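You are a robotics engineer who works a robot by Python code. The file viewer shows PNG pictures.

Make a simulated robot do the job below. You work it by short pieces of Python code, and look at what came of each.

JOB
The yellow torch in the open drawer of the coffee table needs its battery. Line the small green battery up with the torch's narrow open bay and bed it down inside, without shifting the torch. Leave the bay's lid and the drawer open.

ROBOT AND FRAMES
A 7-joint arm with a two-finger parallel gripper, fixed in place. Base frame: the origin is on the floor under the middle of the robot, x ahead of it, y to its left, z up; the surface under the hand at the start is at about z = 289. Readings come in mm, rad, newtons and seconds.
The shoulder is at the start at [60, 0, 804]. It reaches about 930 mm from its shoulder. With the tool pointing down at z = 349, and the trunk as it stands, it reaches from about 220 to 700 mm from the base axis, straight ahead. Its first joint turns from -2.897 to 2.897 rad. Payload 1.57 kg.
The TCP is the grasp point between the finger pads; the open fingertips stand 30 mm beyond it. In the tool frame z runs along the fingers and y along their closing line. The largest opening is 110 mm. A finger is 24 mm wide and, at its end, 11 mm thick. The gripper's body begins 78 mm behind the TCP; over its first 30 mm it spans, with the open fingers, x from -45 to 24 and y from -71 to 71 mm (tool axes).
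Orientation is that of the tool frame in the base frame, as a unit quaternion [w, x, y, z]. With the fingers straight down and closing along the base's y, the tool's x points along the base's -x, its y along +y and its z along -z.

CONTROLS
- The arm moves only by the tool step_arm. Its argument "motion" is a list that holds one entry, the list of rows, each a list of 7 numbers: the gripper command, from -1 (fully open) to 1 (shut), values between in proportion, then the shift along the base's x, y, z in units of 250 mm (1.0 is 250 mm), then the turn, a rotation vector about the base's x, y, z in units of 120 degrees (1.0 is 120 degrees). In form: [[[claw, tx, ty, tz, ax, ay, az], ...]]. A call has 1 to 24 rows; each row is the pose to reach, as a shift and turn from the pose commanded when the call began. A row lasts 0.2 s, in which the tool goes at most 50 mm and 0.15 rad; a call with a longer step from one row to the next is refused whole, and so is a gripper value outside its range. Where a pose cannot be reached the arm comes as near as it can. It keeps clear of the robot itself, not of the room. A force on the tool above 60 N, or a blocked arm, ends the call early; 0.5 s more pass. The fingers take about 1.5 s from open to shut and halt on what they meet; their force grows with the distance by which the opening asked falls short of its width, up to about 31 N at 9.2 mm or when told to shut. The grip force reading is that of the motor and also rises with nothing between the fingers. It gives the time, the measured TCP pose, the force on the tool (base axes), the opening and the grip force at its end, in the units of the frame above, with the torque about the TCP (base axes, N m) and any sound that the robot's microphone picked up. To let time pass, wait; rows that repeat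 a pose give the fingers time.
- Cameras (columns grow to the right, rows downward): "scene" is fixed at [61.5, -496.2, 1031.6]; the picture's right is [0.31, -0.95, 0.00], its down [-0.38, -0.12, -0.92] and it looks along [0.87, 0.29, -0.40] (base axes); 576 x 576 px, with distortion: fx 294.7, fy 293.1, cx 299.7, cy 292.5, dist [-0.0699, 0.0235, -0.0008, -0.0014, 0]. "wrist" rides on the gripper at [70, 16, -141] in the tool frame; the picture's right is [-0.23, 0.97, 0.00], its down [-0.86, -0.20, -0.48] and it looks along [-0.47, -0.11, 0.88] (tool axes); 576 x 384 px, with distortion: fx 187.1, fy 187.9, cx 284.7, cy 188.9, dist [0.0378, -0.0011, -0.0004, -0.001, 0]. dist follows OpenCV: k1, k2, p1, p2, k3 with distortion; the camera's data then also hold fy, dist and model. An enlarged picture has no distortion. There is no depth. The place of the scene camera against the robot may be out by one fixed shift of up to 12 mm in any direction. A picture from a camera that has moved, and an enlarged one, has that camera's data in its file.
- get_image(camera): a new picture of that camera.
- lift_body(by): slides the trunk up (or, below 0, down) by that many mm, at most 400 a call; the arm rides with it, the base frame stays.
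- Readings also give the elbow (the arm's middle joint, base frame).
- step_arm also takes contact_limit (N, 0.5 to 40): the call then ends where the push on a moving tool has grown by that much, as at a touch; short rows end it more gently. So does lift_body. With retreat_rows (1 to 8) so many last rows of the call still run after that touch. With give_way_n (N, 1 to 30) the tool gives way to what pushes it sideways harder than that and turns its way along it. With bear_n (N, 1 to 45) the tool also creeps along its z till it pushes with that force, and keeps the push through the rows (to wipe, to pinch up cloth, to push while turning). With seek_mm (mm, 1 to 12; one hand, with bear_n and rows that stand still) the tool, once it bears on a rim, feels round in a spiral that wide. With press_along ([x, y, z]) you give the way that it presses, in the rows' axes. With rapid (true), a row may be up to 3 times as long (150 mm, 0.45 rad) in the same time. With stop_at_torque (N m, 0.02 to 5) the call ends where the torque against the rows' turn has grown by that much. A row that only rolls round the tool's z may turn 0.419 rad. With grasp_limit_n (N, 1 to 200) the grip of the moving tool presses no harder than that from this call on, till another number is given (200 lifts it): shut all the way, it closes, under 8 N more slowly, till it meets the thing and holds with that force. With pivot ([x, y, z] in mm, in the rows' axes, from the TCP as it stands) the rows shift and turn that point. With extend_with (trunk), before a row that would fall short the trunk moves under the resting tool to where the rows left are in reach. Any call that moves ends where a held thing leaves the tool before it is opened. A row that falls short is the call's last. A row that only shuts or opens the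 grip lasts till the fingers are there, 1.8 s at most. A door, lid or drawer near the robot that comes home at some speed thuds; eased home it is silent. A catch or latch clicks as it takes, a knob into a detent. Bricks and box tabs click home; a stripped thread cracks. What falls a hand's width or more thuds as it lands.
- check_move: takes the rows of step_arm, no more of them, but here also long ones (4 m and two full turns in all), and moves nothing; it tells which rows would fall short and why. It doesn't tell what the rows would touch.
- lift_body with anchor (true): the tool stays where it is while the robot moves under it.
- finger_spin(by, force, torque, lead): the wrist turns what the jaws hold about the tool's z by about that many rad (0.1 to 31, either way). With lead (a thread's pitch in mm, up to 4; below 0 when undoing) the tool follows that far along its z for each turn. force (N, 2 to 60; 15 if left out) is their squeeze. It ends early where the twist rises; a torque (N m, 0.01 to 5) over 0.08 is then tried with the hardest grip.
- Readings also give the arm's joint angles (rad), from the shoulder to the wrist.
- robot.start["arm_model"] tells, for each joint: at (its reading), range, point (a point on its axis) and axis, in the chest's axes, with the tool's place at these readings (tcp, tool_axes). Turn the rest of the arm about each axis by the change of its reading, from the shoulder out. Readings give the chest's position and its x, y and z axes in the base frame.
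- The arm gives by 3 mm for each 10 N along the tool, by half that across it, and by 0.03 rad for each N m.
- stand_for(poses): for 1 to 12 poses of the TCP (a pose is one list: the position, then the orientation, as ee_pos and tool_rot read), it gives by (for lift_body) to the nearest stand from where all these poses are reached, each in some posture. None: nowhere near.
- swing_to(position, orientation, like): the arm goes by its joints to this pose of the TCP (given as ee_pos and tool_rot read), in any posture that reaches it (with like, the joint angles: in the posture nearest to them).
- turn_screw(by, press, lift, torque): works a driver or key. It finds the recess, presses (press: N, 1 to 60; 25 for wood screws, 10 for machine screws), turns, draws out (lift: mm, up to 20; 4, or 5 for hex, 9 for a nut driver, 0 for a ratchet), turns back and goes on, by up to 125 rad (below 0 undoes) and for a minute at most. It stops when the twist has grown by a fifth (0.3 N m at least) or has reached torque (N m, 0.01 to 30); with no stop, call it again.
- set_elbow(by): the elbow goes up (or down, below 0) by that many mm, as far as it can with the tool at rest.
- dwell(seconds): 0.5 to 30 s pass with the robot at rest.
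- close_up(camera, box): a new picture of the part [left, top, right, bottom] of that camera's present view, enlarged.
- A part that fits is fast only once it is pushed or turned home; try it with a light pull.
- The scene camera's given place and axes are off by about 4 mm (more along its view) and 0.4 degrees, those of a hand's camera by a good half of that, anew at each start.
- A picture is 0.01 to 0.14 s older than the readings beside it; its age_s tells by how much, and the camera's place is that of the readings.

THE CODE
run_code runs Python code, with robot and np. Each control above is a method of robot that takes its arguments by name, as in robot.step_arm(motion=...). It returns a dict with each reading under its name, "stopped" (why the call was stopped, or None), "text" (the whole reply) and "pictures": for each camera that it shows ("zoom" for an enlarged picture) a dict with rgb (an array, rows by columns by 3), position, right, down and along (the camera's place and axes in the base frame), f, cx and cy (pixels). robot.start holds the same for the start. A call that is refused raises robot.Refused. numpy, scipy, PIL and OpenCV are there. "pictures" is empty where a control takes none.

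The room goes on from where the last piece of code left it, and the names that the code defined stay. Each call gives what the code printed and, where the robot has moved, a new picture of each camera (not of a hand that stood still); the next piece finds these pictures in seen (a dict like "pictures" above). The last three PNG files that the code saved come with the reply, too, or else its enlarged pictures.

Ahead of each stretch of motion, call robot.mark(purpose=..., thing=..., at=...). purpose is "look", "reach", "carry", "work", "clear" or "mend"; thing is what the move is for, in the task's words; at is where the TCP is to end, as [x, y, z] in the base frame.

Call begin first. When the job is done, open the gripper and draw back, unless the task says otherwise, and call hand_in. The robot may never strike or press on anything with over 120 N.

Request:
begin()

```text
The code runs in /workdir/runs/start0.
t: 0.0
ee_pos: [503.5, -132.1, 630.0]
tool_rot: [0.0, 0.0, 1.0, 0.0]
wrist_force: [0.7, -0.3, 0.6]
wrist_torque: [0.0, -0.03, 0.04]
gripper_width: 110.0
gripper_force: 0.1
joint angles: [0.29, 0.161, 0.447, 1.609, 0.0, 0.927, -0.29]
elbow: [201.6, -41.3, 1063.3]
trunk travel left (down, up): [-211.0, 379.0]
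chest position: [-0.6, -0.4, 804.5]
chest axes: [[1.0, 0.0, 0.0], [0.0, 1.0, 0.0], [0.0, 0.0, 1.0]]
at 0 s; pictures: scene, wrist
```

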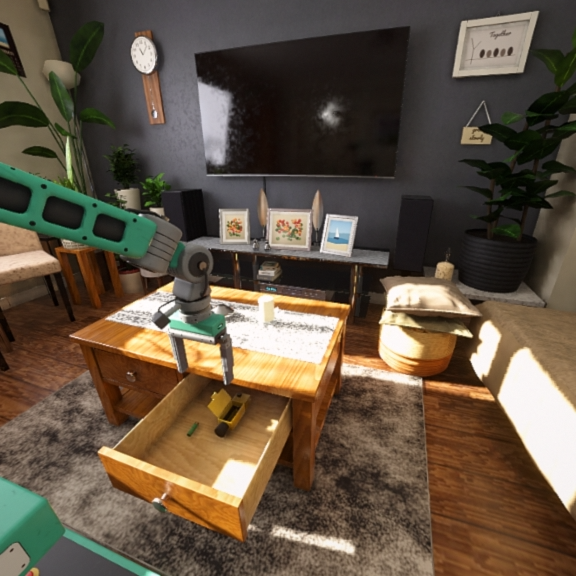

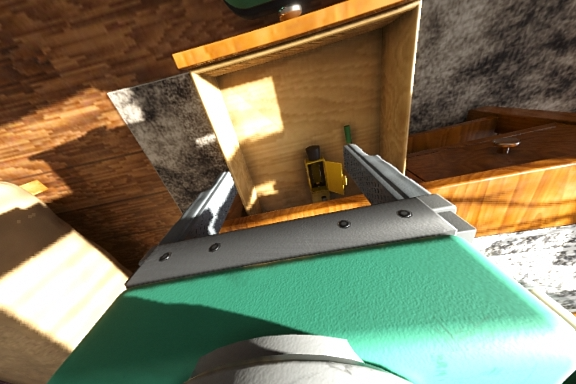

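```python
print({k:v for k,v in robot.start.items() if k not in('pictures',)})
for k,p in robot.start['pictures'].items(): print(k,{a:b for a,b in p.items() if a!='rgb'})
a=robot.close_up(camera='scene',box=[170,370,266,466]); 
b=robot.close_up(camera='wrist',box=[280,115,376,211])
from PIL import Image
for n,r in(('a',a),('b',b)):
    z=r['pictures']['zoom']; print({a:b for a,b in z.items() if a!='rgb'}, z['rgb'].shape); Image.fromarray(z['rgb']).save(n+'.png')
print(a['text'])
```

```text
{'stopped': None, 'text': 't: 0.0\nee_pos: [503.5, -132.1, 630.0]\ntool_rot: [0.0, 0.0, 1.0, 0.0]\nwrist_force: [0.7, -0.3, 0.6]\nwrist_torque: [0.0, -0.03, 0.04]\ngripper_width: 110.0\ngripper_force: 0.1\njoint angles: [0.29, 0.161, 0.447, 1.609, 0.0, 0.927, -0.29]\nelbow: [201.6, -41.3, 1063.3]\ntrunk travel left (down, up): [-211.0, 379.0]\nchest position: [-0.6, -0.4, 804.5]\nchest axes: [[1.0, 0.0, 0.0], [0.0, 1.0, 0.0], [0.0, 0.0, 1.0]]', 't': 0.0, 'ee_pos': [503.5, -132.1, 630.0], 'tool_rot': [0.0, 0.0, 1.0, 0.0], 'wrist_force': [0.7, -0.3, 0.6], 'wrist_torque': [0.0, -0.03, 0.04], 'gripper_width': 110.0, 'gripper_force': 0.1, 'joint angles': [0.29, 0.161, 0.447, 1.609, 0.0, 0.927, -0.29], 'elbow': [201.6, -41.3, 1063.3], 'trunk travel left (down, up)': [-211.0, 379.0], 'chest position': [-0.6, -0.4, 804.5], 'chest axes': [[1.0, 0.0, 0.0], [0.0, 1.0, 0.0], [0.0, 0.0, 1.0]], 'arm_model': {'at': [0.28938, 0.16005, 0.44611, 1.6085, 0.0, 0.92694, -0.28955], 'range': [[-2.86234, 2.86234], [-1.46608, 2.05949], [-0.45379, 1.65806], [0.03491, 2.56563], [-1.46608, 1.46608], [-2.00713, 2.00713], [-3.00197, 3.00197]], 'point': [[60.0, 0.0, -164.0], [60.0, 0.0, 0.1], [83.9, -7.1, 154.5], [198.5, -41.3, 261.9], [444.4, -114.5, 115.7], [503.6, -132.1, 69.3], [503.6, -132.1, -0.7]], 'axis':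 [[0.0, 0.0, -1.0], [0.2854, 0.9584, 0.0], [0.2854, 0.9584, 0.0], [0.2854, 0.9584, 0.0], [-0.5753, 0.1714, -0.7998], [0.2854, 0.9584, 0.0001], [0.0, 0.0001, -1.0]], 'slides': [False, False, False, False, False, False, False], 'tcp': [503.6, -132.1, -173.7], 'tool_axes': [[-1.0, -0.0001, 0.0], [-0.0001, 1.0, 0.0001], [0.0, 0.0001, -1.0]]}}
scene {'position': array([  61.5, -496.2, 1031.6]), 'right': array([ 0.3122, -0.95  ,  0.    ]), 'down': array([-0.3793, -0.1246, -0.9169]), 'along': array([ 0.871 ,  0.2862, -0.3992]), 'f': 294.7, 'cx': 299.7, 'cy': 292.5, 'fy': 293.1, 'dist': array([-0.0699,  0.0235, -0.0008, -0.0014,  0.    ]), 'model': 'radial', 'age_s': 0.038}
wrist {'position': array([ 433.3, -116.2,  771.3]), 'right': array([ 2.260e-01,  9.742e-01, -3.000e-04]), 'down': array([ 0.8556, -0.1985,  0.478 ]), 'along': array([ 0.4656, -0.1083, -0.8784]), 'f': 187.1, 'cx': 284.7, 'cy': 188.9, 'fy': 187.9, 'dist': array([ 0.0378, -0.0011, -0.0004, -0.001 ,  0.    ]), 'model': 'radial', 'age_s': 0.025}
{'position': array([  61.5, -496.2, 1031.6]), 'right': array([ 0.3122, -0.95  ,  0.    ]), 'down': array([-0.3793, -0.1246, -0.9169]), 'along': array([ 0.871 ,  0.2862, -0.3992]), 'f': 1664.3, 'cx': 761.2, 'cy': -443.0, 'age_s': 0.038} (576, 576, 3)
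{'position': array([ 433.3, -116.2,  771.3]), 'right': array([ 2.260e-01,  9.742e-01, -3.000e-04]), 'down': array([ 0.8556, -0.1985,  0.478 ]), 'along': array([ 0.4656, -0.1083, -0.8784]), 'f': 755.4, 'cx': 114.6, 'cy': 295.1, 'age_s': 0.025} (384, 576, 3)
5.65 times; it has an f, cx and cy of its own
at 0 s; pictures: a.png, b.png
```

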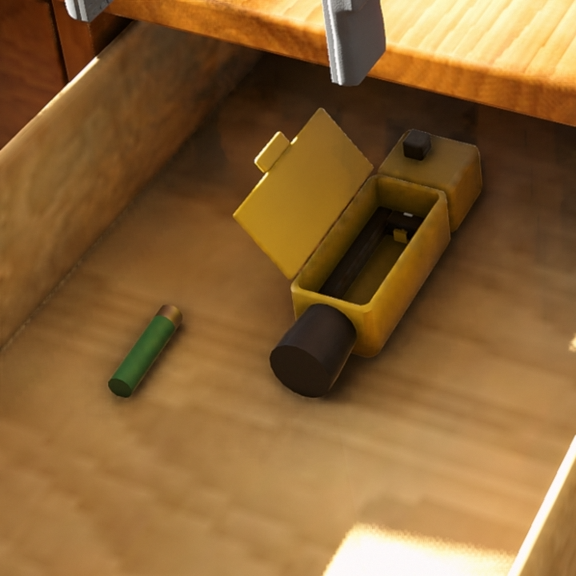

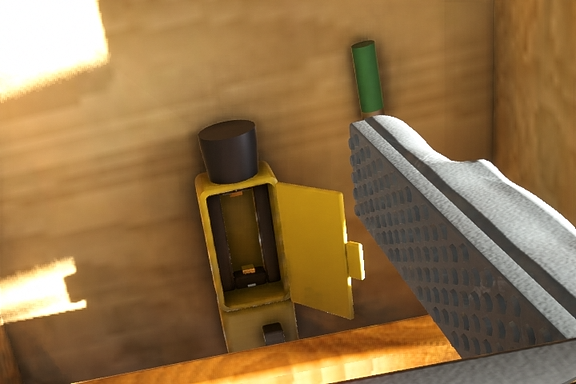

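```python
za=a['pictures']['zoom']; zb=b['pictures']['zoom']
c=robot.close_up(camera='scene',box=[203,385,259,441]); zc=c['pictures']['zoom']
d=robot.close_up(camera='wrist',box=[296,140,356,204]); zd=d['pictures']['zoom']
def up(z,n,s=2): Image.fromarray(z['rgb']).resize((z['rgb'].shape[1]*s,z['rgb'].shape[0]*s),Image.LANCZOS).save(n)
up(zc,'c.png');up(zd,'d.png')
for z in (zc,zd): print({a:b for a,b in z.items() if a!='rgb'}, z['rgb'].shape)
```

```text
{'position': array([  61.5, -496.2, 1031.6]), 'right': array([ 0.3122, -0.95  ,  0.    ]), 'down': array([-0.3793, -0.1246, -0.9169]), 'along': array([ 0.871 ,  0.2862, -0.3992]), 'f': 2870.0, 'cx': 968.9, 'cy': -913.1, 'age_s': 0.038} (576, 576, 3)
{'position': array([ 433.3, -116.2,  771.3]), 'right': array([ 2.260e-01,  9.742e-01, -3.000e-04]), 'down': array([ 0.8556, -0.1985,  0.478 ]), 'along': array([ 0.4656, -0.1083, -0.8784]), 'f': 1130.9, 'cx': 39.2, 'cy': 293.3, 'age_s': 0.025} (384, 576, 3)
at 0 s; pictures: c.png, d.png
```

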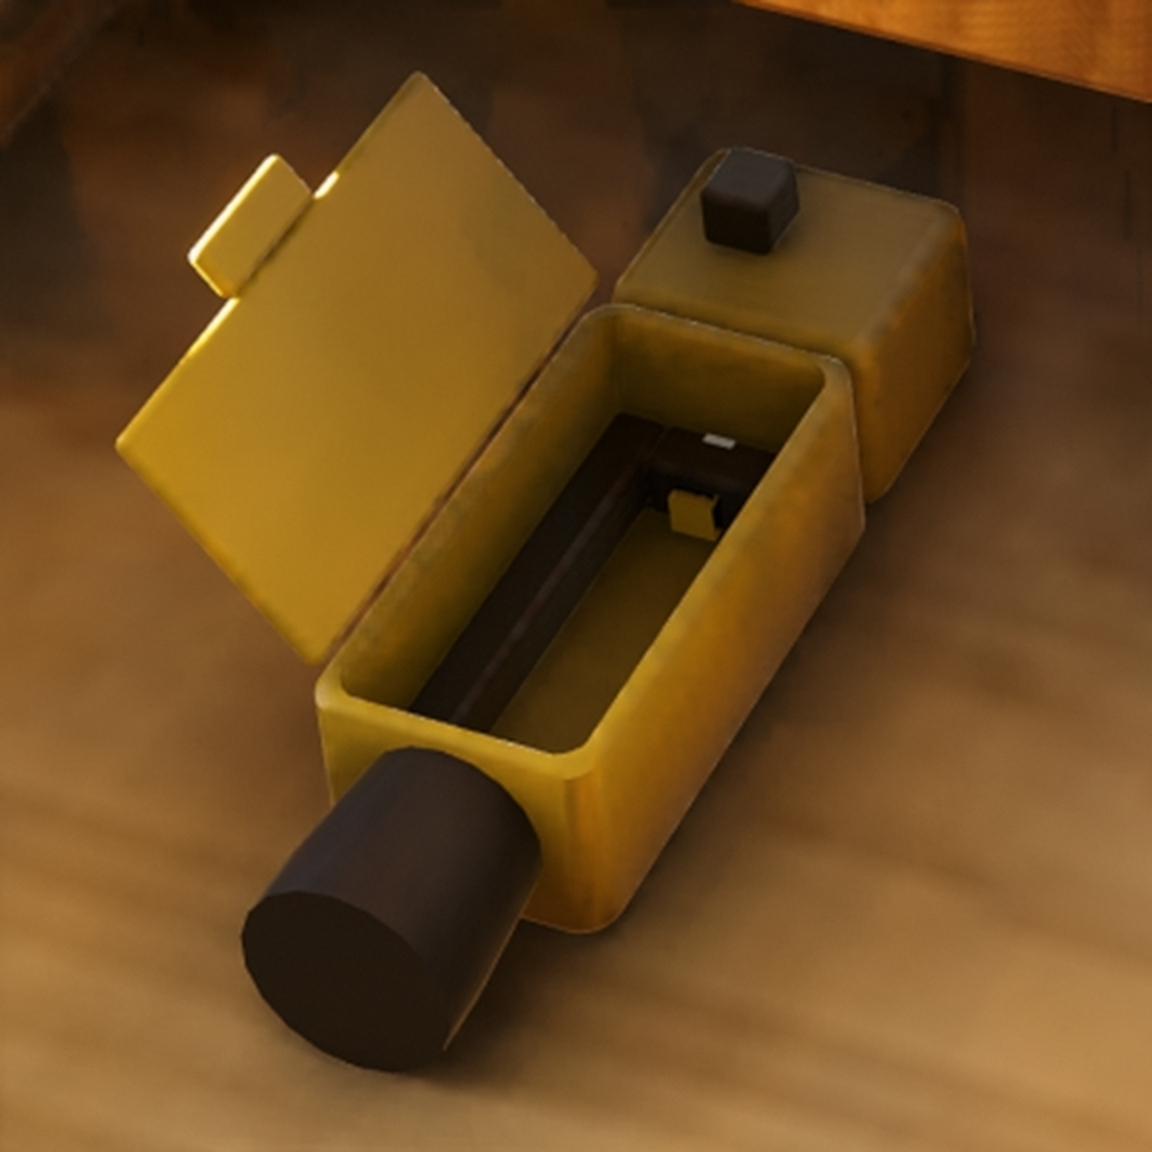

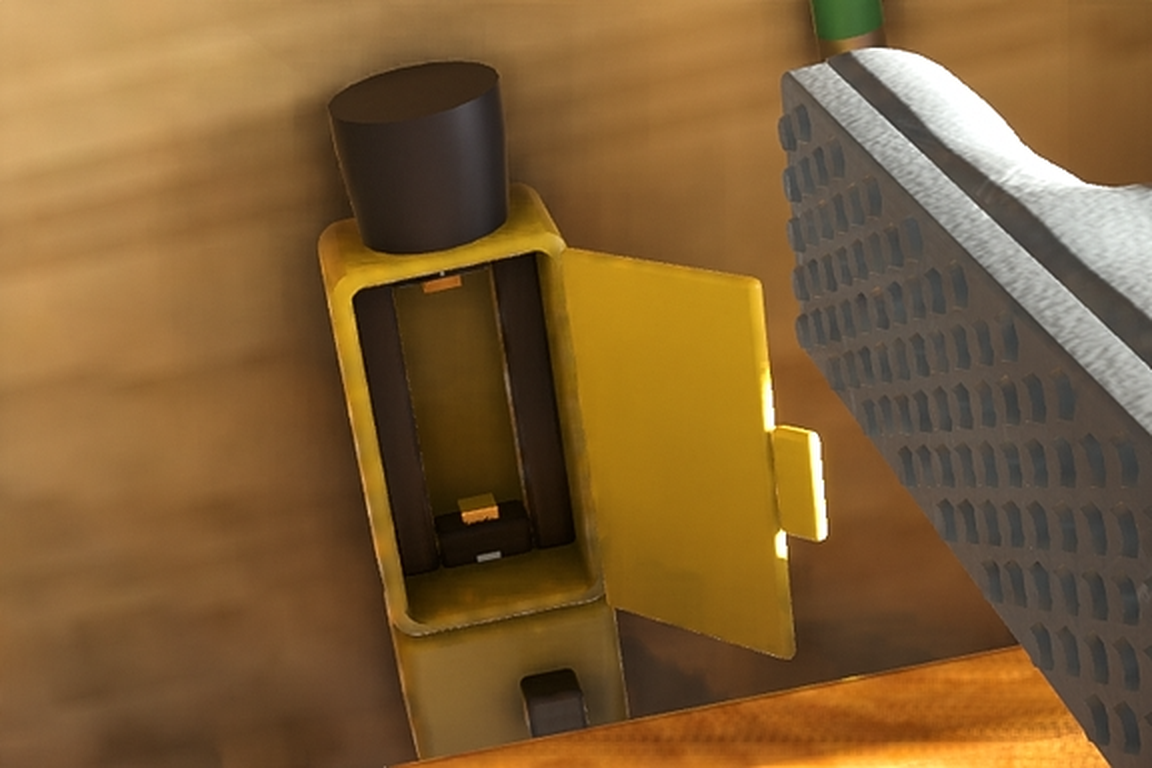

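```python
def ray(z,u,v,s=1):
    u=(u+0.5)/s-0.5; v=(v+0.5)/s-0.5
    if 'dist' in z:
        import cv2
        K=np.array([[z['f'],0,z['cx']],[0,z['fy'],z['cy']],[0,0,1]])
        x,y=cv2.undistortPoints(np.array([[[u,v]]],float),K,np.array(z['dist']))[0,0]
    else: x=(u-z['cx'])/z['f']; y=(v-z['cy'])/z['f']
    d=np.array(z['along'])+x*np.array(z['right'])+y*np.array(z['down'])
    return np.array(z['position'],float),d/np.linalg.norm(d)
def tri(*rs):
    A=np.zeros((3,3));B=np.zeros(3)
    for o,d in rs:
        M=np.eye(3)-np.outer(d,d);A+=M;B+=M@o
    p=np.linalg.solve(A,B)
    return p,[round(float(np.linalg.norm(np.cross(p-o,d))),1) for o,d in rs]
def onz(r,z): o,d=r; return o+d*(z-o[2])/d[2]
def proj(z,p,s=1):
    q=np.array(p)-z['position']; x=q@z['right']/(q@z['along']); y=q@z['down']/(q@z['along'])
    return ((x*z['f']+z['cx']+0.5)*s-0.5,(y*z.get('fy',z['f'])+z['cy']+0.5)*s-0.5)
np.set_printoptions(precision=1,suppress=True)
F={'lid far top':((420,72),(793,657)),'lid near top':((117,444),(758,279)),'near hinge':((315,665),(565,247)),'far hinge':((598,278),(610,605)),
'mark':((718,441),(488,556)),'tab far':((275,155),(826,540)),'tab near':((190,258),(818,431)),
'rim near L':((335,695),(548,247)),'rim near R':((583,762),(346,288)),'rim far R':((835,362),(408,632)),'rim far L':((605,308),(601,596)),'contact top':((693,492),(480,514)),'head top':((300,891),(415,118))}
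for k,(p,q) in F.items(): print(k,*tri(ray(zc,*p,2),ray(zd,*q,2)))
print('batt near end',*tri(ray(za,120,387),ray(zb,363,44)))
for z in (289,294,296,300):
    print(z,onz(ray(za,120,387),z),onz(ray(za,171,313),z),onz(ray(zb,363,44),z),onz(ray(zb,373,115),z))
e=robot.close_up(camera='scene',box=[176,412,210,446]); ze=e['pictures']['zoom']; up(ze,'e.png')
f=robot.close_up(camera='wrist',box=[320,105,380,169]); zf=f['pictures']['zoom']; up(zf,'f.png')
```

```text
lid far top [697.2 -23.5 361.9] [3.0, 3.0]
lid near top [612.8 -22.5 359.5] [2.8, 2.8]
near hinge [612.2 -53.2 324.8] [2.6, 2.6]
far hinge [696.  -54.6 328.1] [3.4, 3.4]
mark [691.2 -77.4 303.9] [3.3, 3.3]
tab far [667.7 -15.9 367.6] [3.1, 3.1]
tab near [644.  -15.5 366.7] [2.8, 2.8]
rim near L [613.5 -55.6 318.3] [3.1, 3.1]
rim near R [612.9 -99.  319.5] [2.5, 2.5]
rim far R [694.  -99.6 325.7] [3.5, 3.5]
rim far L [696.7 -55.2 321.6] [3.9, 3.9]
contact top [681.6 -77.6 301.5] [2.9, 2.9]
head top [574.6 -78.1 328.5] [5.2, 5.2]
batt near end [550.9  15.  287.4] [2.1, 2.1]
289 [548.4  15.4 289. ] [596.8  19.5 289. ] [552.1  13.1 289. ] [598.   16.1 289. ]
294 [545.1  12.  294. ] [593.2  16.1 294. ] [550.9  11.7 294. ] [596.3  14.7 294. ]
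296 [543.8  10.6 296. ] [591.8  14.7 296. ] [550.4  11.2 296. ] [595.6  14.2 296. ]
300 [541.2   7.8 300. ] [588.9  11.9 300. ] [549.4  10.1 300. ] [594.2  13.1 300. ]
at 0 s; pictures: e.png, f.png
```

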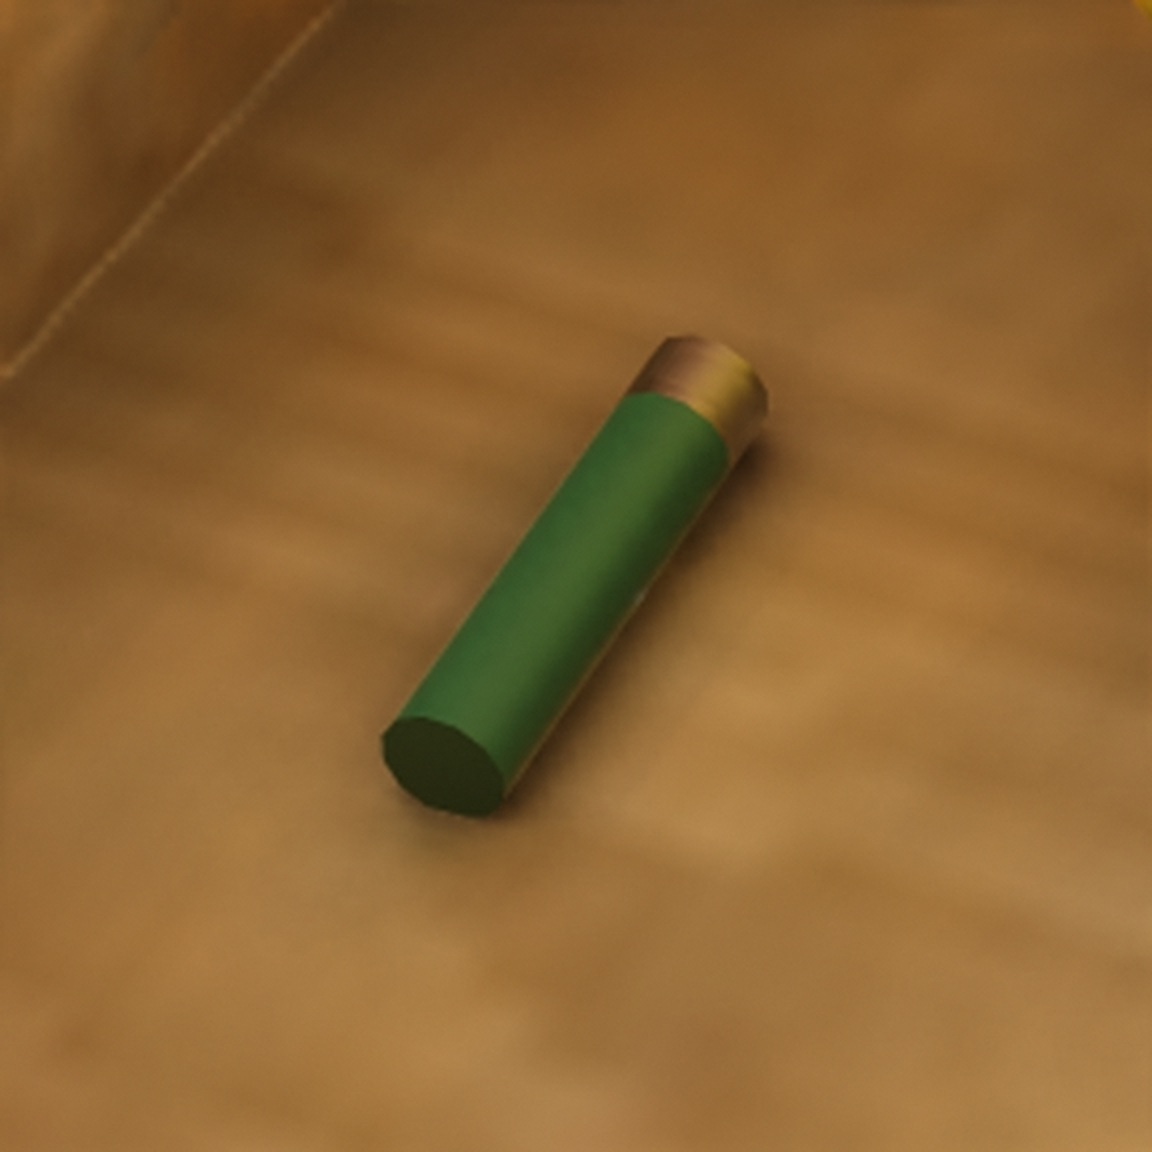

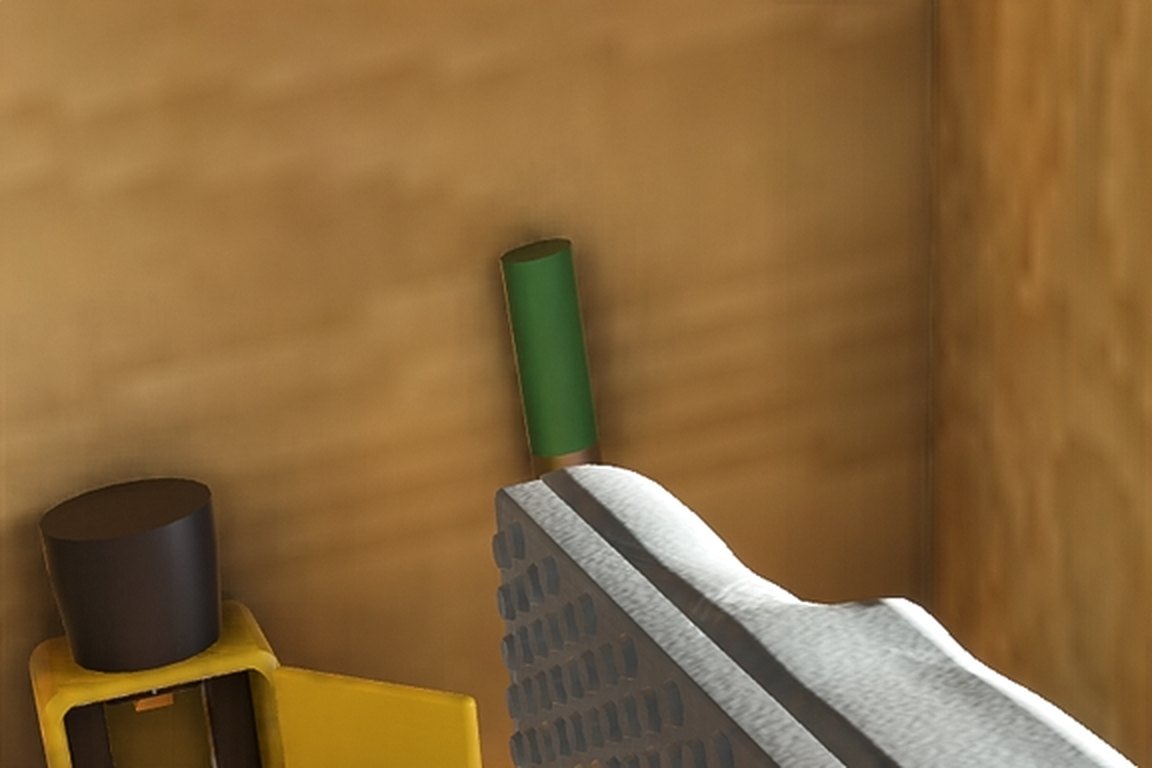

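```python
g=robot.close_up(camera='scene',box=[80,300,340,560]); zg=g['pictures']['zoom']; up(zg,'g.png')
h=robot.close_up(camera='scene',box=[135,275,255,395]); zh=h['pictures']['zoom']; up(zh,'h.png')
i=robot.close_up(camera='wrist',box=[140,0,500,240]); zi=i['pictures']['zoom']; up(zi,'i.png')
```

```text
at 0 s; pictures: g.png, h.png, i.png
```

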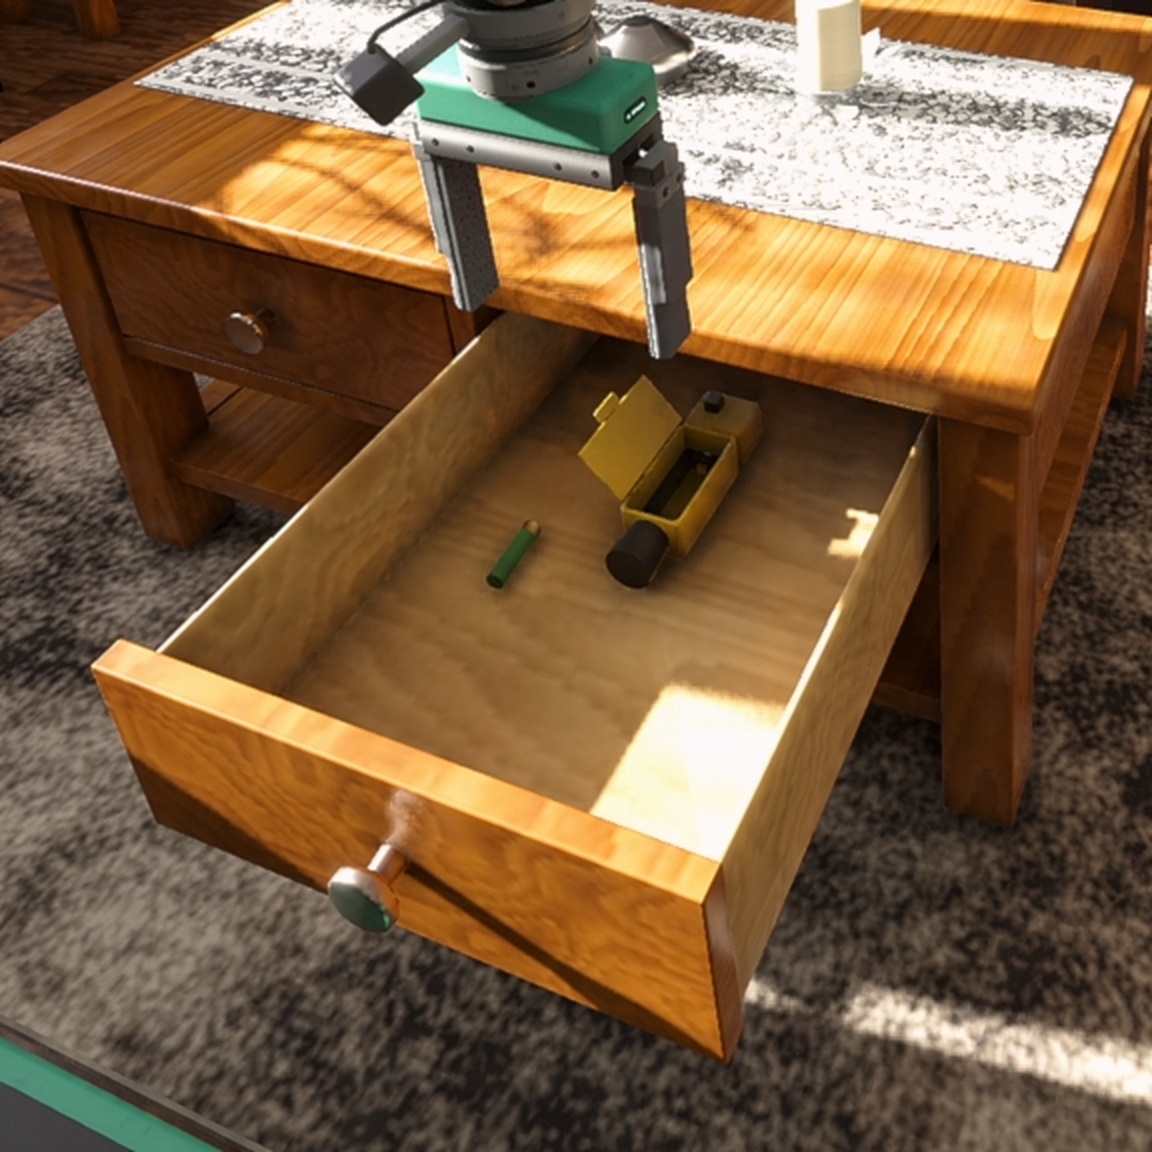

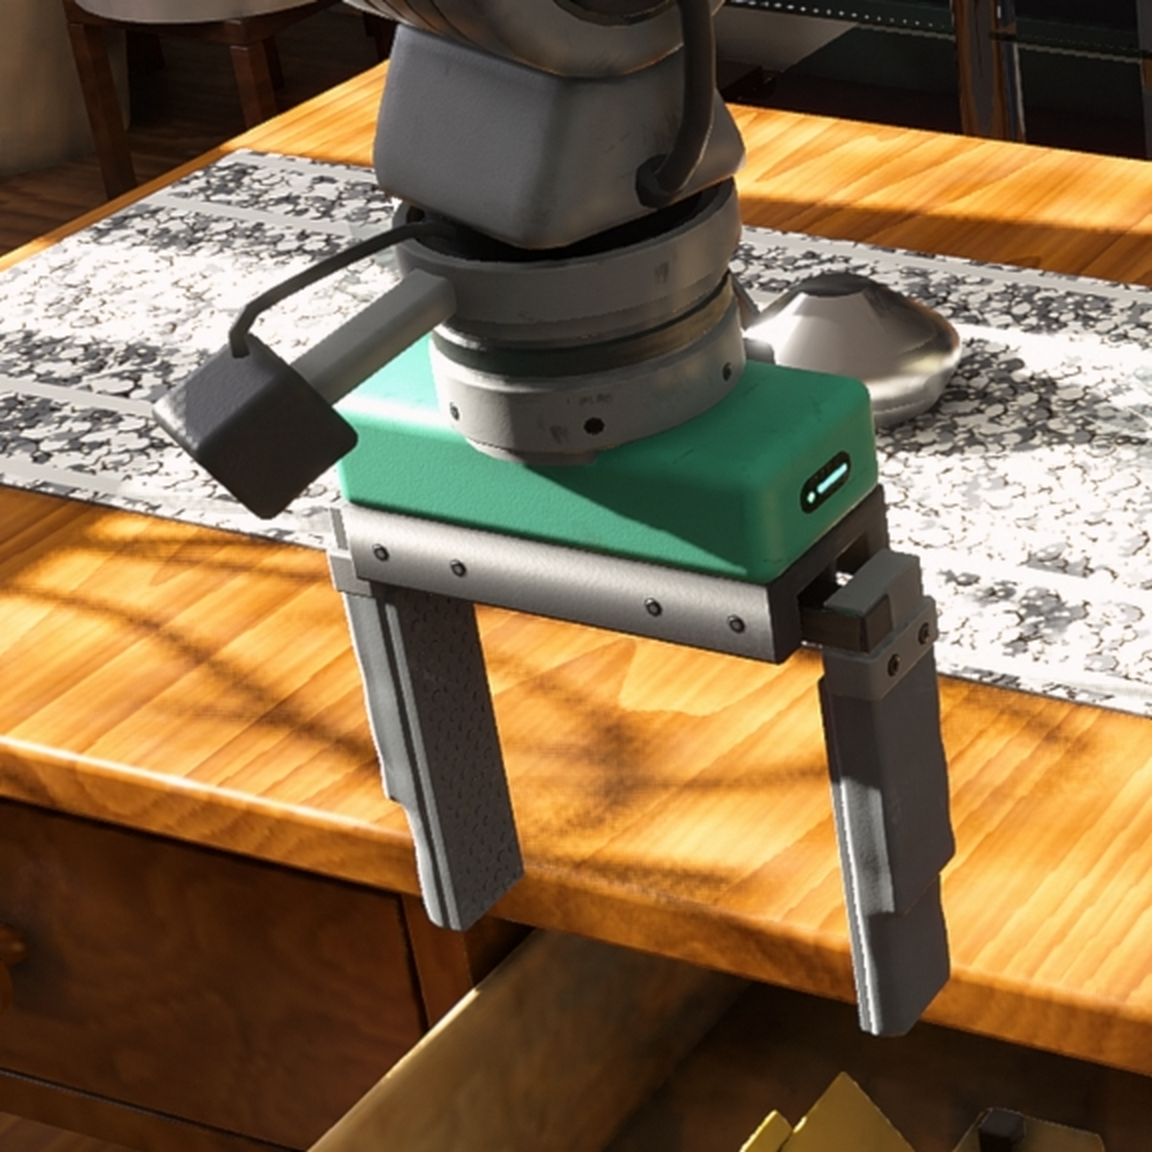

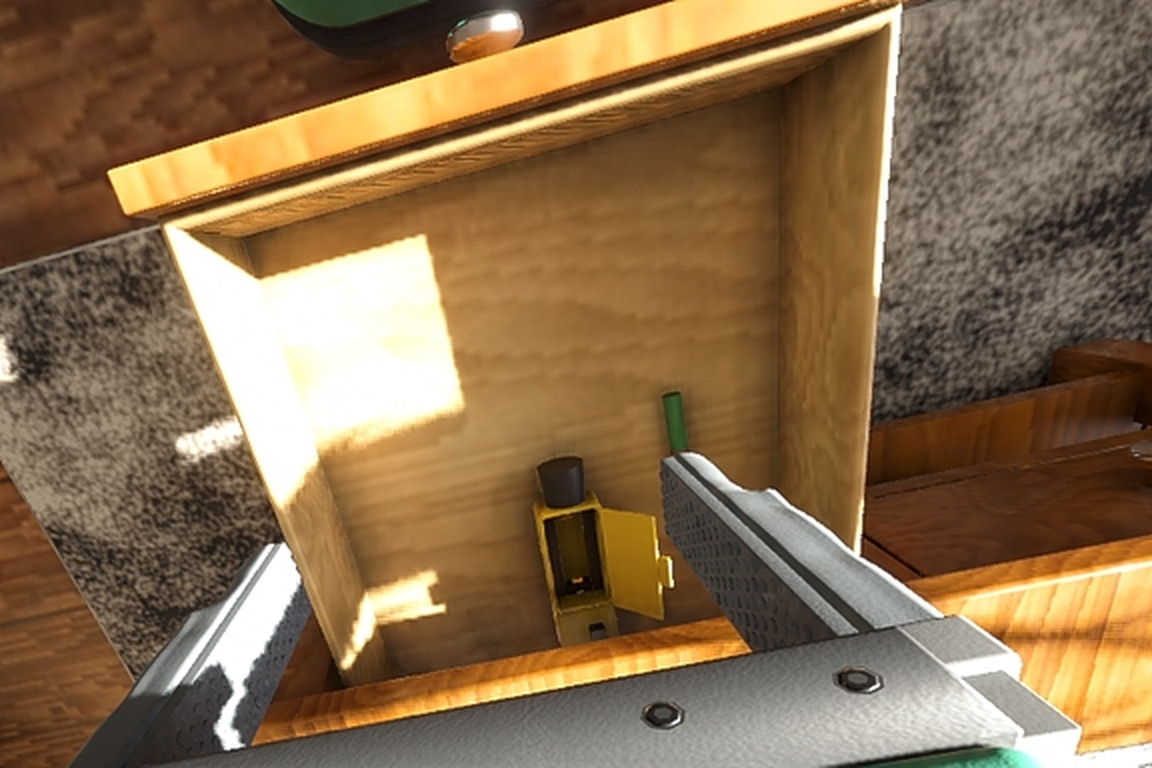

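```python
print('front R top outer',*tri(ray(zg,704,900,2),ray(zi,108,174,2)))
print('front R top inner',*tri(ray(zg,721,864,2),ray(zi,126,214,2)))
for zz in (400,410,420,430,440):
    print(zz,'L wall top',onz(ray(zg,160,648,2),zz),onz(ray(zg,480,335,2),zz),'|',onz(ray(zi,893,20,2),zz),onz(ray(zi,860,540,2),zz))
print('L wall floor',onz(ray(zg,285,693,2),289),onz(ray(zg,598,338,2),289),onz(ray(zi,780,90,2),289),onz(ray(zi,778,480,2),289))
for zz in (420,430,440,450,460,470):
    print(zz,'table lower edge',onz(ray(zg,700,358,2),zz),onz(ray(zg,930,414,2),zz),'|',onz(ray(zi,400,677,2),zz),onz(ray(zi,725,616,2),zz))
for zz in (450,460,470,480):
    print(zz,'table upper edge',onz(ray(zg,700,335,2),zz),onz(ray(zg,1030,410,2),zz),'|',onz(ray(zi,950,602,2),zz),onz(ray(zi,1150,562,2),zz))
# finger tips
for p in ([491.5,-132.1-55,600],[491.5,-132.1-66,600],[515.5,-132.1-66,600],[491.5,-132.1+55,600],[515.5,-132.1+55,600],[491.5,-132.1+66,600],[433.3,-116.2,771.3]): print(p,np.array(proj(zh,p,2)))
from scipy.spatial.transform import Rotation as R
R0=R.from_quat([0,1,0,0])
def quat(yaw,pitch=0):
    q=(R.from_euler('y',pitch,degrees=True)*R.from_euler('z',yaw,degrees=True)*R0).as_quat(); return [q[3],q[0],q[1],q[2]]
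for P,y in (([574,13,322],4),([574,13,322],184),([574,13,322],190),([574,13,322],172),([654,-77,325],0),([654,-77,325],180)):
    print(P,y,robot.stand_for(poses=[P+quat(y)])['text'])
```

```text
front R top outer [ 355.6 -273.8  413.4] [2.8, 2.8]
front R top inner [ 372.2 -273.5  412.8] [2.9, 2.9]
400 L wall top [379.4  91.2 400. ] [656.9  92.7 400. ] | [382.5  92.7 400. ] [644.   95.6 400. ]
410 L wall top [374.3  81.9 410. ] [647.5  83.4 410. ] | [383.8  87.1 410. ] [638.3  89.9 410. ]
420 L wall top [369.3  72.6 420. ] [638.  74. 420.] | [385.2  81.5 420. ] [632.6  84.2 420. ]
430 L wall top [364.3  63.3 430. ] [628.6  64.7 430. ] | [386.6  75.8 430. ] [627.   78.5 430. ]
440 L wall top [359.2  54.  440. ] [619.2  55.4 440. ] | [387.9  70.2 440. ] [621.3  72.8 440. ]
L wall floor [436.   89.8 289. ] [791.2  93.1 289. ] [385.5  90.8 289. ] [637.9  91.3 289. ]
420 table lower edge [667.  -93.1 420. ] [ 666.8 -269.6  420. ] | [ 667.6 -219.1  420. ] [668.8   1.8 420. ]
430 table lower edge [657.1 -99.7 430. ] [ 656.9 -273.3  430. ] | [ 661.  -216.2  430. ] [662.1  -1.6 430. ]
440 table lower edge [ 647.2 -106.3  440. ] [ 647. -277.  440.] | [ 654.3 -213.3  440. ] [655.4  -4.9 440. ]
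450 table lower edge [ 637.3 -112.9  450. ] [ 637.1 -280.7  450. ] | [ 647.6 -210.3  450. ] [648.7  -8.3 450. ]
460 table lower edge [ 627.4 -119.5  460. ] [ 627.2 -284.4  460. ] | [ 640.9 -207.4  460. ] [642.  -11.6 460. ]
470 table lower edge [ 617.5 -126.   470. ] [ 617.3 -288.1  470. ] | [ 634.3 -204.5  470. ] [635.3 -15.  470. ]
450 table upper edge [ 658.1 -101.1  450. ] [ 660.7 -341.2  450. ] | [669.  121.7 450. ] [667.2 229.4 450. ]
460 table upper edge [ 647.9 -107.9  460. ] [ 650.4 -343.9  460. ] | [661.6 114.3 460. ] [659.9 218.7 460. ]
470 table upper edge [ 637.6 -114.6  470. ] [ 640.1 -346.5  470. ] | [654.3 106.9 470. ] [652.6 207.9 470. ]
480 table upper edge [ 627.3 -121.4  480. ] [ 629.8 -349.2  480. ] | [647.   99.5 480. ] [645.4 197.2 480. ]
[491.5, -187.1, 600] [ 881.6 1003.4]
[491.5, -198.1, 600] [ 923.4 1013.5]
[515.5, -198.1, 600] [975.4 948.3]
[491.5, -77.1, 600] [485.5 907.8]
[515.5, -77.1, 600] [548.2 849.1]
[491.5, -66.1, 600] [447.9 898.7]
[433.3, -116.2, 771.3] [319.4 424.2]
[574, 13, 322] 4 by: -100.0
[574, 13, 322] 184 by: None
[574, 13, 322] 190 by: -100.0
[574, 13, 322] 172 by: -100.0
[654, -77, 325] 0 by: -200.0
[654, -77, 325] 180 by: -200.0
at 0 s; pictures: scene, wrist
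```

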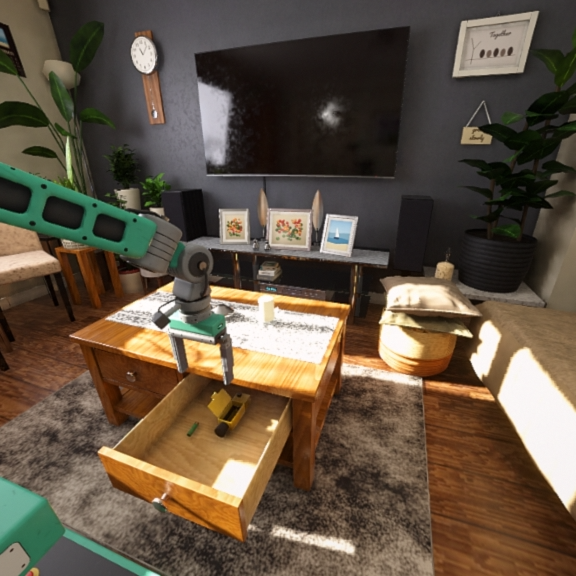

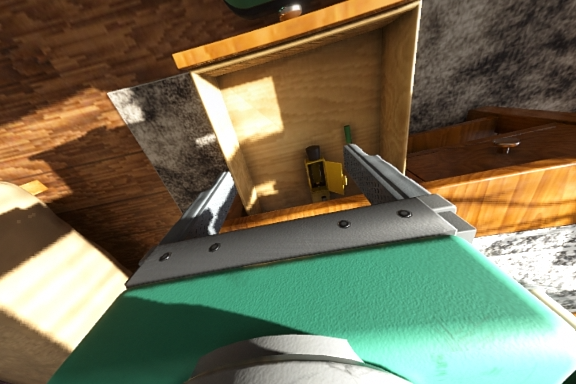

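```python
s0=robot.start['pictures']['scene']
o,dd=ray(s0,62,530)
for y in (-150,-100,-50,0): print('green block',o+dd*(y-o[1])/dd[1])
A=onz(ray(zf,536,251,2),296);B=onz(ray(zf,565,449,2),296);print(A,B,np.degrees(np.arctan2(*(B-A)[1::-1])))
cmdP=np.array(robot.start['ee_pos']); cmdR=R0
def Rot(yaw,lean=0,az=0):
    # lean>0: fingers point toward +x (hand back toward the robot)
    ax=R.from_euler('z',az,degrees=True).apply([0,-1,0])
    return R.from_rotvec(np.radians(lean)*ax)*R.from_euler('z',yaw,degrees=True)*R0
def claw(w): return float(np.clip(1-w/55,-1,1))
def row(c,P,Rr): return [c]+list((np.array(P)-cmdP)/250)+list((Rr*cmdR.inv()).as_rotvec()/np.radians(120))
def line(P,Rr,c,n):
    rv=(Rr*cmdR.inv()).as_rotvec(); rows=[]
    for k in range(1,n+1):
        t=k/n; s=0.5*t+0.5*(3*t*t-2*t**3)
        rows.append(row(c,cmdP+s*(np.array(P)-cmdP),R.from_rotvec(s*rv)*cmdR))
    return rows
def go(P,Rr,c,n,**kw):
    global cmdP,cmdR
    r=robot.step_arm(motion=[line(P,Rr,c,n)],**kw); cmdP=np.array(P,float); cmdR=Rr
    print(r['text']); return r
robot.mark(purpose='reach',thing='small green battery',at=[565,12,630])
r1=go([565,12,630],Rot(4),claw(36),6)
def zoom_at(cam,P,half,name=None,pic=None):
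    import cv2
    z=pic or robot.get_image(camera=cam)['pictures'][cam]
    q=np.array(P,float)-z['position']; v=np.array([q@z['right'],q@z['down'],q@z['along']])
    K=np.array([[z['f'],0,z['cx']],[0,z['fy'],z['cy']],[0,0,1]])
    u,w=cv2.projectPoints(v[None],np.zeros(3),np.zeros(3),K,np.array(z['dist']))[0][0,0]
    hx=half*(1.5 if cam=='wrist' else 1)
    zz=robot.close_up(camera=cam,box=[int(round(u-hx)),int(round(w-half)),int(round(u+hx)),int(round(w+half))])['pictures']['zoom']
    if name: up(zz,name)
    return zz
w1t=zoom_at('wrist',[654,-65,320],32,'a.png')
w1b=zoom_at('wrist',[574,13,296],32,'b.png')
s1h=zoom_at('scene',[565,12,700],55,'c.png')
```

```text
green block [ 160.6 -150.   615.8]
green block [ 174.9 -100.   555.7]
green block [189.3 -50.  495.6]
green block [203.6  -0.  435.6]
[550.4  11.  296. ] [592.2  14.  296. ] 4.095802654504141
t: 1.8
ee_pos: [564.4, 13.3, 628.6]
tool_rot: [0.0, -0.033, 0.999, -0.002]
wrist_force: [-0.1, 0.2, -0.5]
wrist_torque: [-0.02, 0.02, -0.03]
gripper_width: 36.3
gripper_force: 0.0
joint angles: [-0.03, 0.304, 0.41, 1.447, 0.009, 0.983, -0.045]
elbow: [236.1, 6.5, 1046.0]
joints allow a turn about the tool's z of: [2.967, -2.967]
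trunk travel left (down, up): [-211.0, 379.0]
chest position: [-0.6, -0.4, 804.5]
chest axes: [[1.0, 0.0, 0.0], [0.0, 1.0, 0.0], [0.0, 0.0, 1.0]]
at 2 s; pictures: scene, wrist, a.png, b.png, c.png
```

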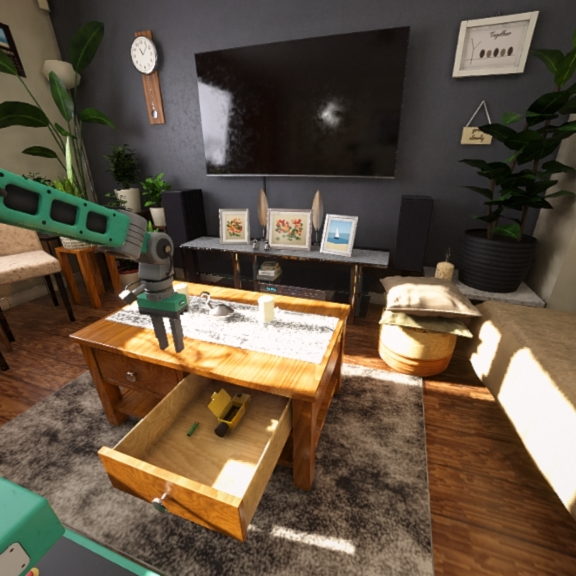

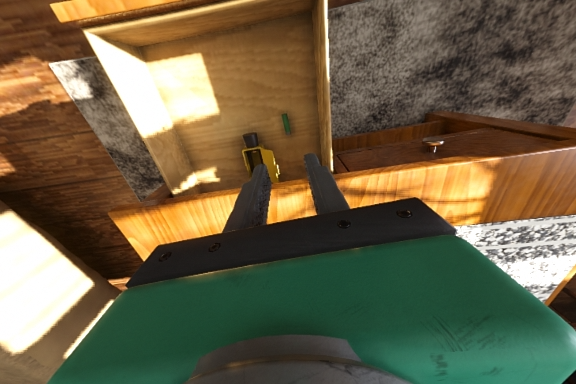

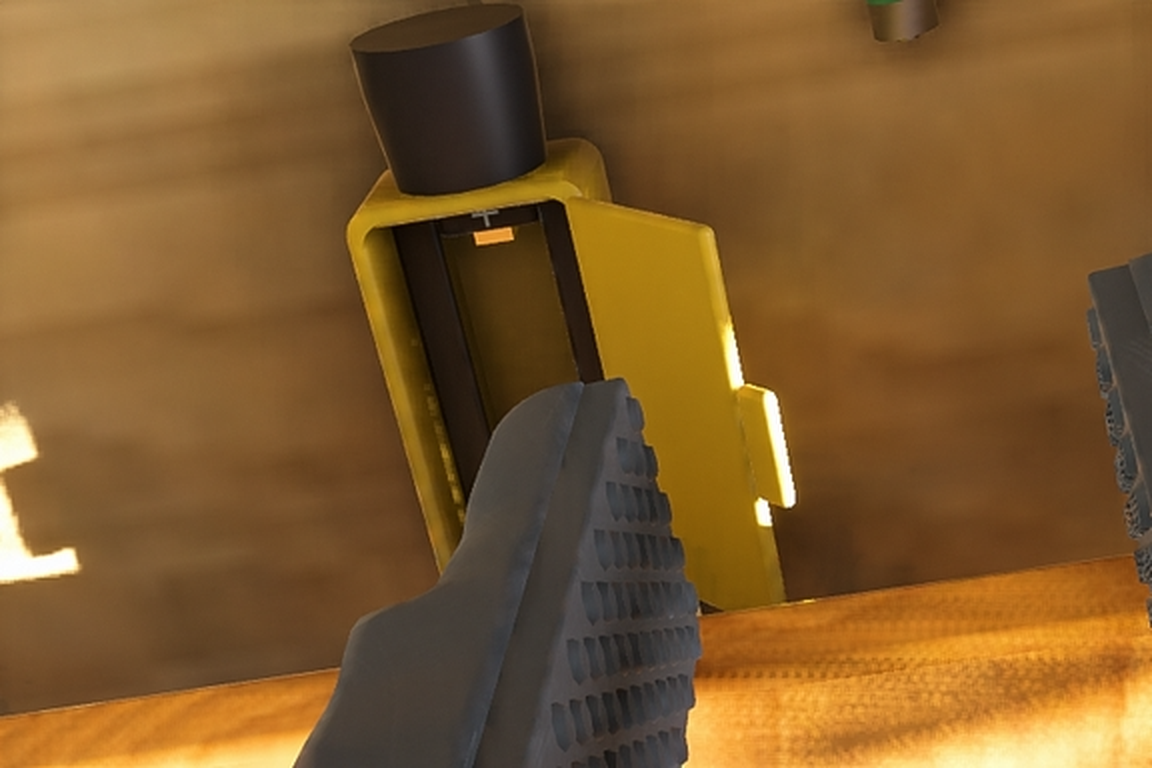

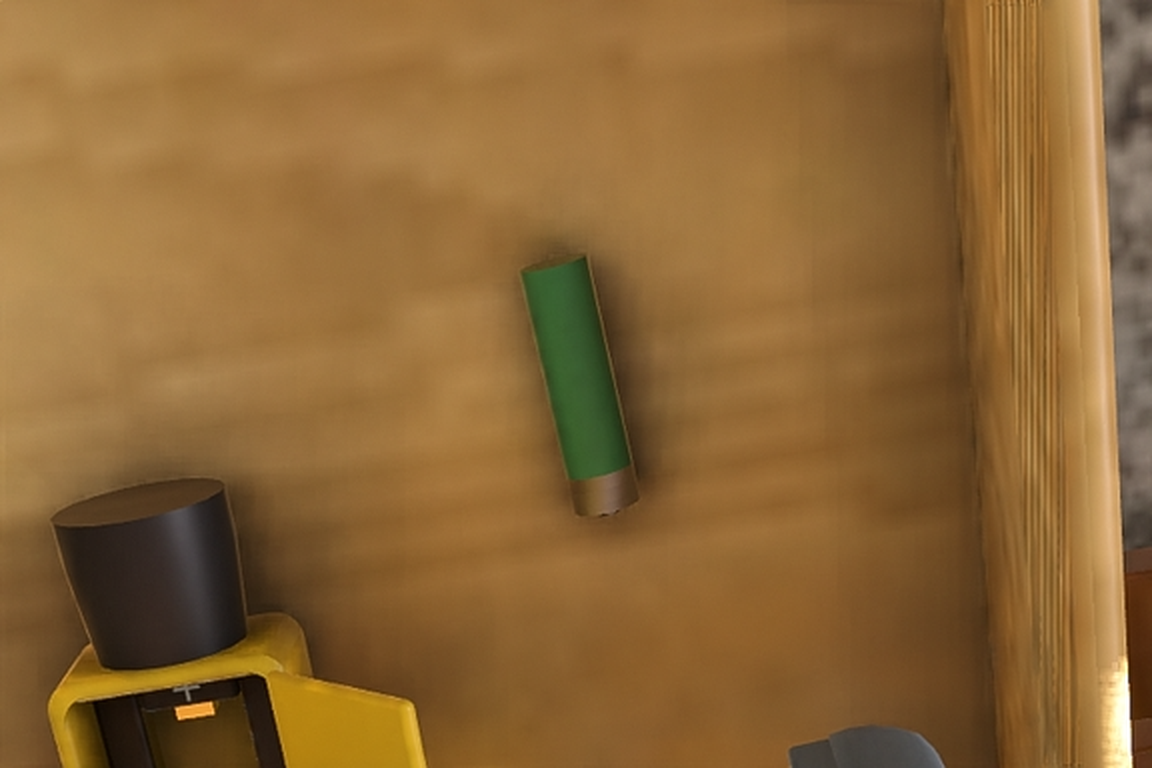

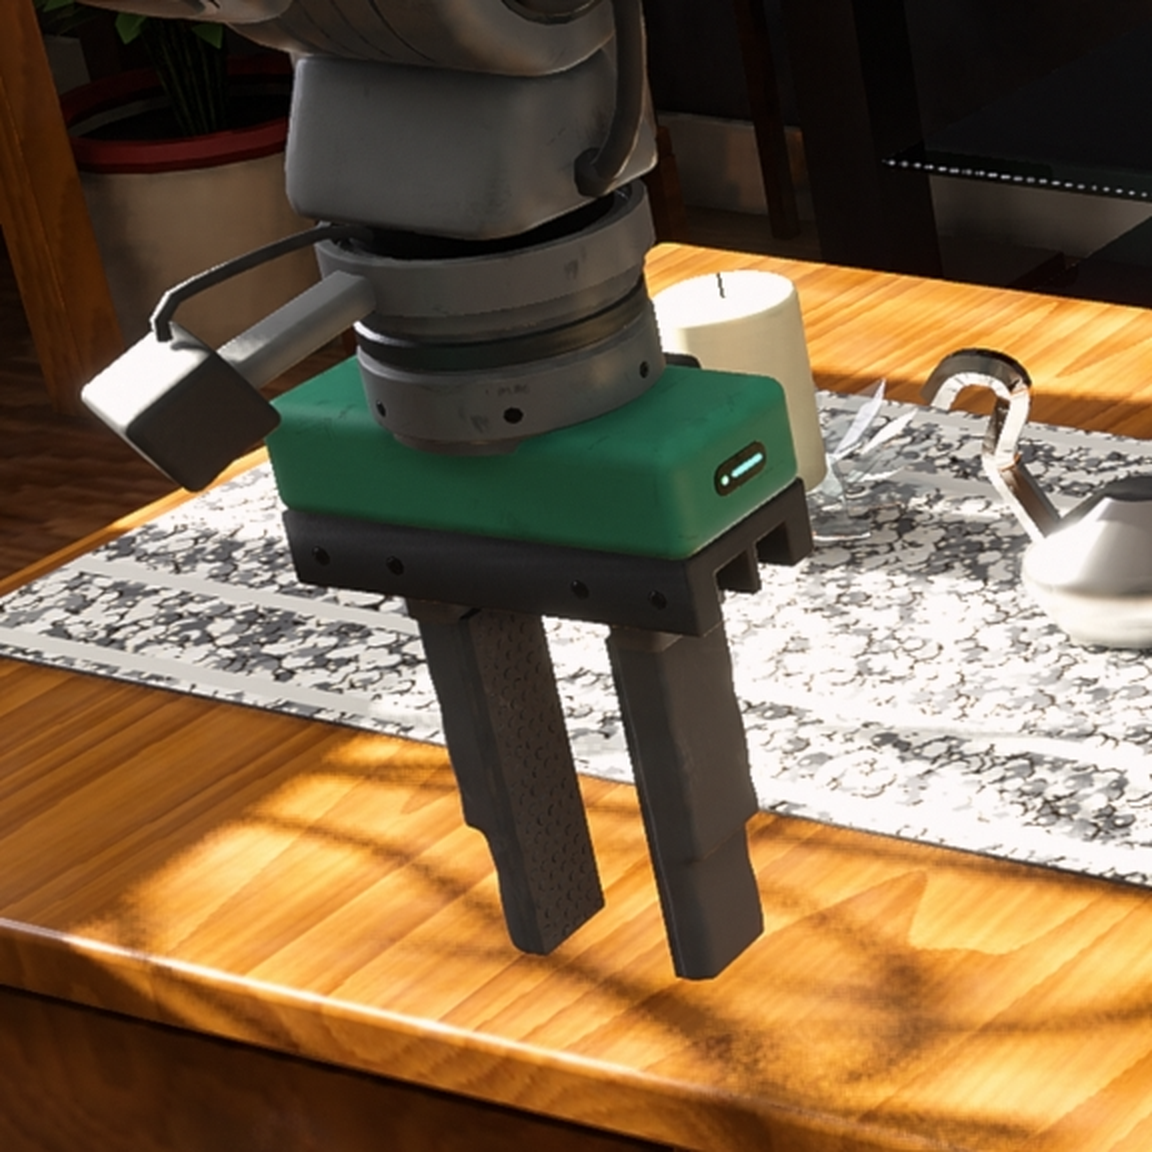

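```python
w1w=robot.close_up(camera='wrist',box=[60,0,420,240])['pictures']['zoom']; up(w1w,'w1w.png')
w1r=robot.close_up(camera='wrist',box=[320,90,560,250])['pictures']['zoom']; up(w1r,'w1r.png')
w1f=robot.close_up(camera='wrist',box=[215,140,365,240])['pictures']['zoom']; up(w1f,'w1f.png')
robot.mark(purpose='reach',thing='small green battery',at=[565,12,430])
r2=robot.lift_body(by=-200); print(r2['text']); cmdP=cmdP+[0,0,-200]
w2t=zoom_at('wrist',[654,-65,320],40,'a.png')
w2b=zoom_at('wrist',[574,13,296],32,'b.png')
w2w=robot.close_up(camera='wrist',box=[60,0,510,300])['pictures']['zoom']; up(w2w,'w2w.png')
```

```text
t: 4.9
ee_pos: [564.8, 12.3, 431.3]
tool_rot: [0.0, -0.033, 0.999, -0.001]
wrist_force: [0.1, 0.3, 0.2]
wrist_torque: [0.03, -0.02, -0.01]
gripper_width: 36.3
gripper_force: 0.1
joint angles: [-0.028, 0.298, 0.419, 1.443, 0.007, 0.983, -0.044]
elbow: [237.4, 5.9, 850.6]
trunk travel left (down, up): [-11.0, 579.0]
chest position: [-0.4, -0.7, 606.2]
chest axes: [[1.0, 0.0, 0.0], [0.0, 1.0, -0.0001], [0.0, 0.0001, 1.0]]
at 5 s; pictures: scene, wrist, a.png, b.png, w2w.png
```

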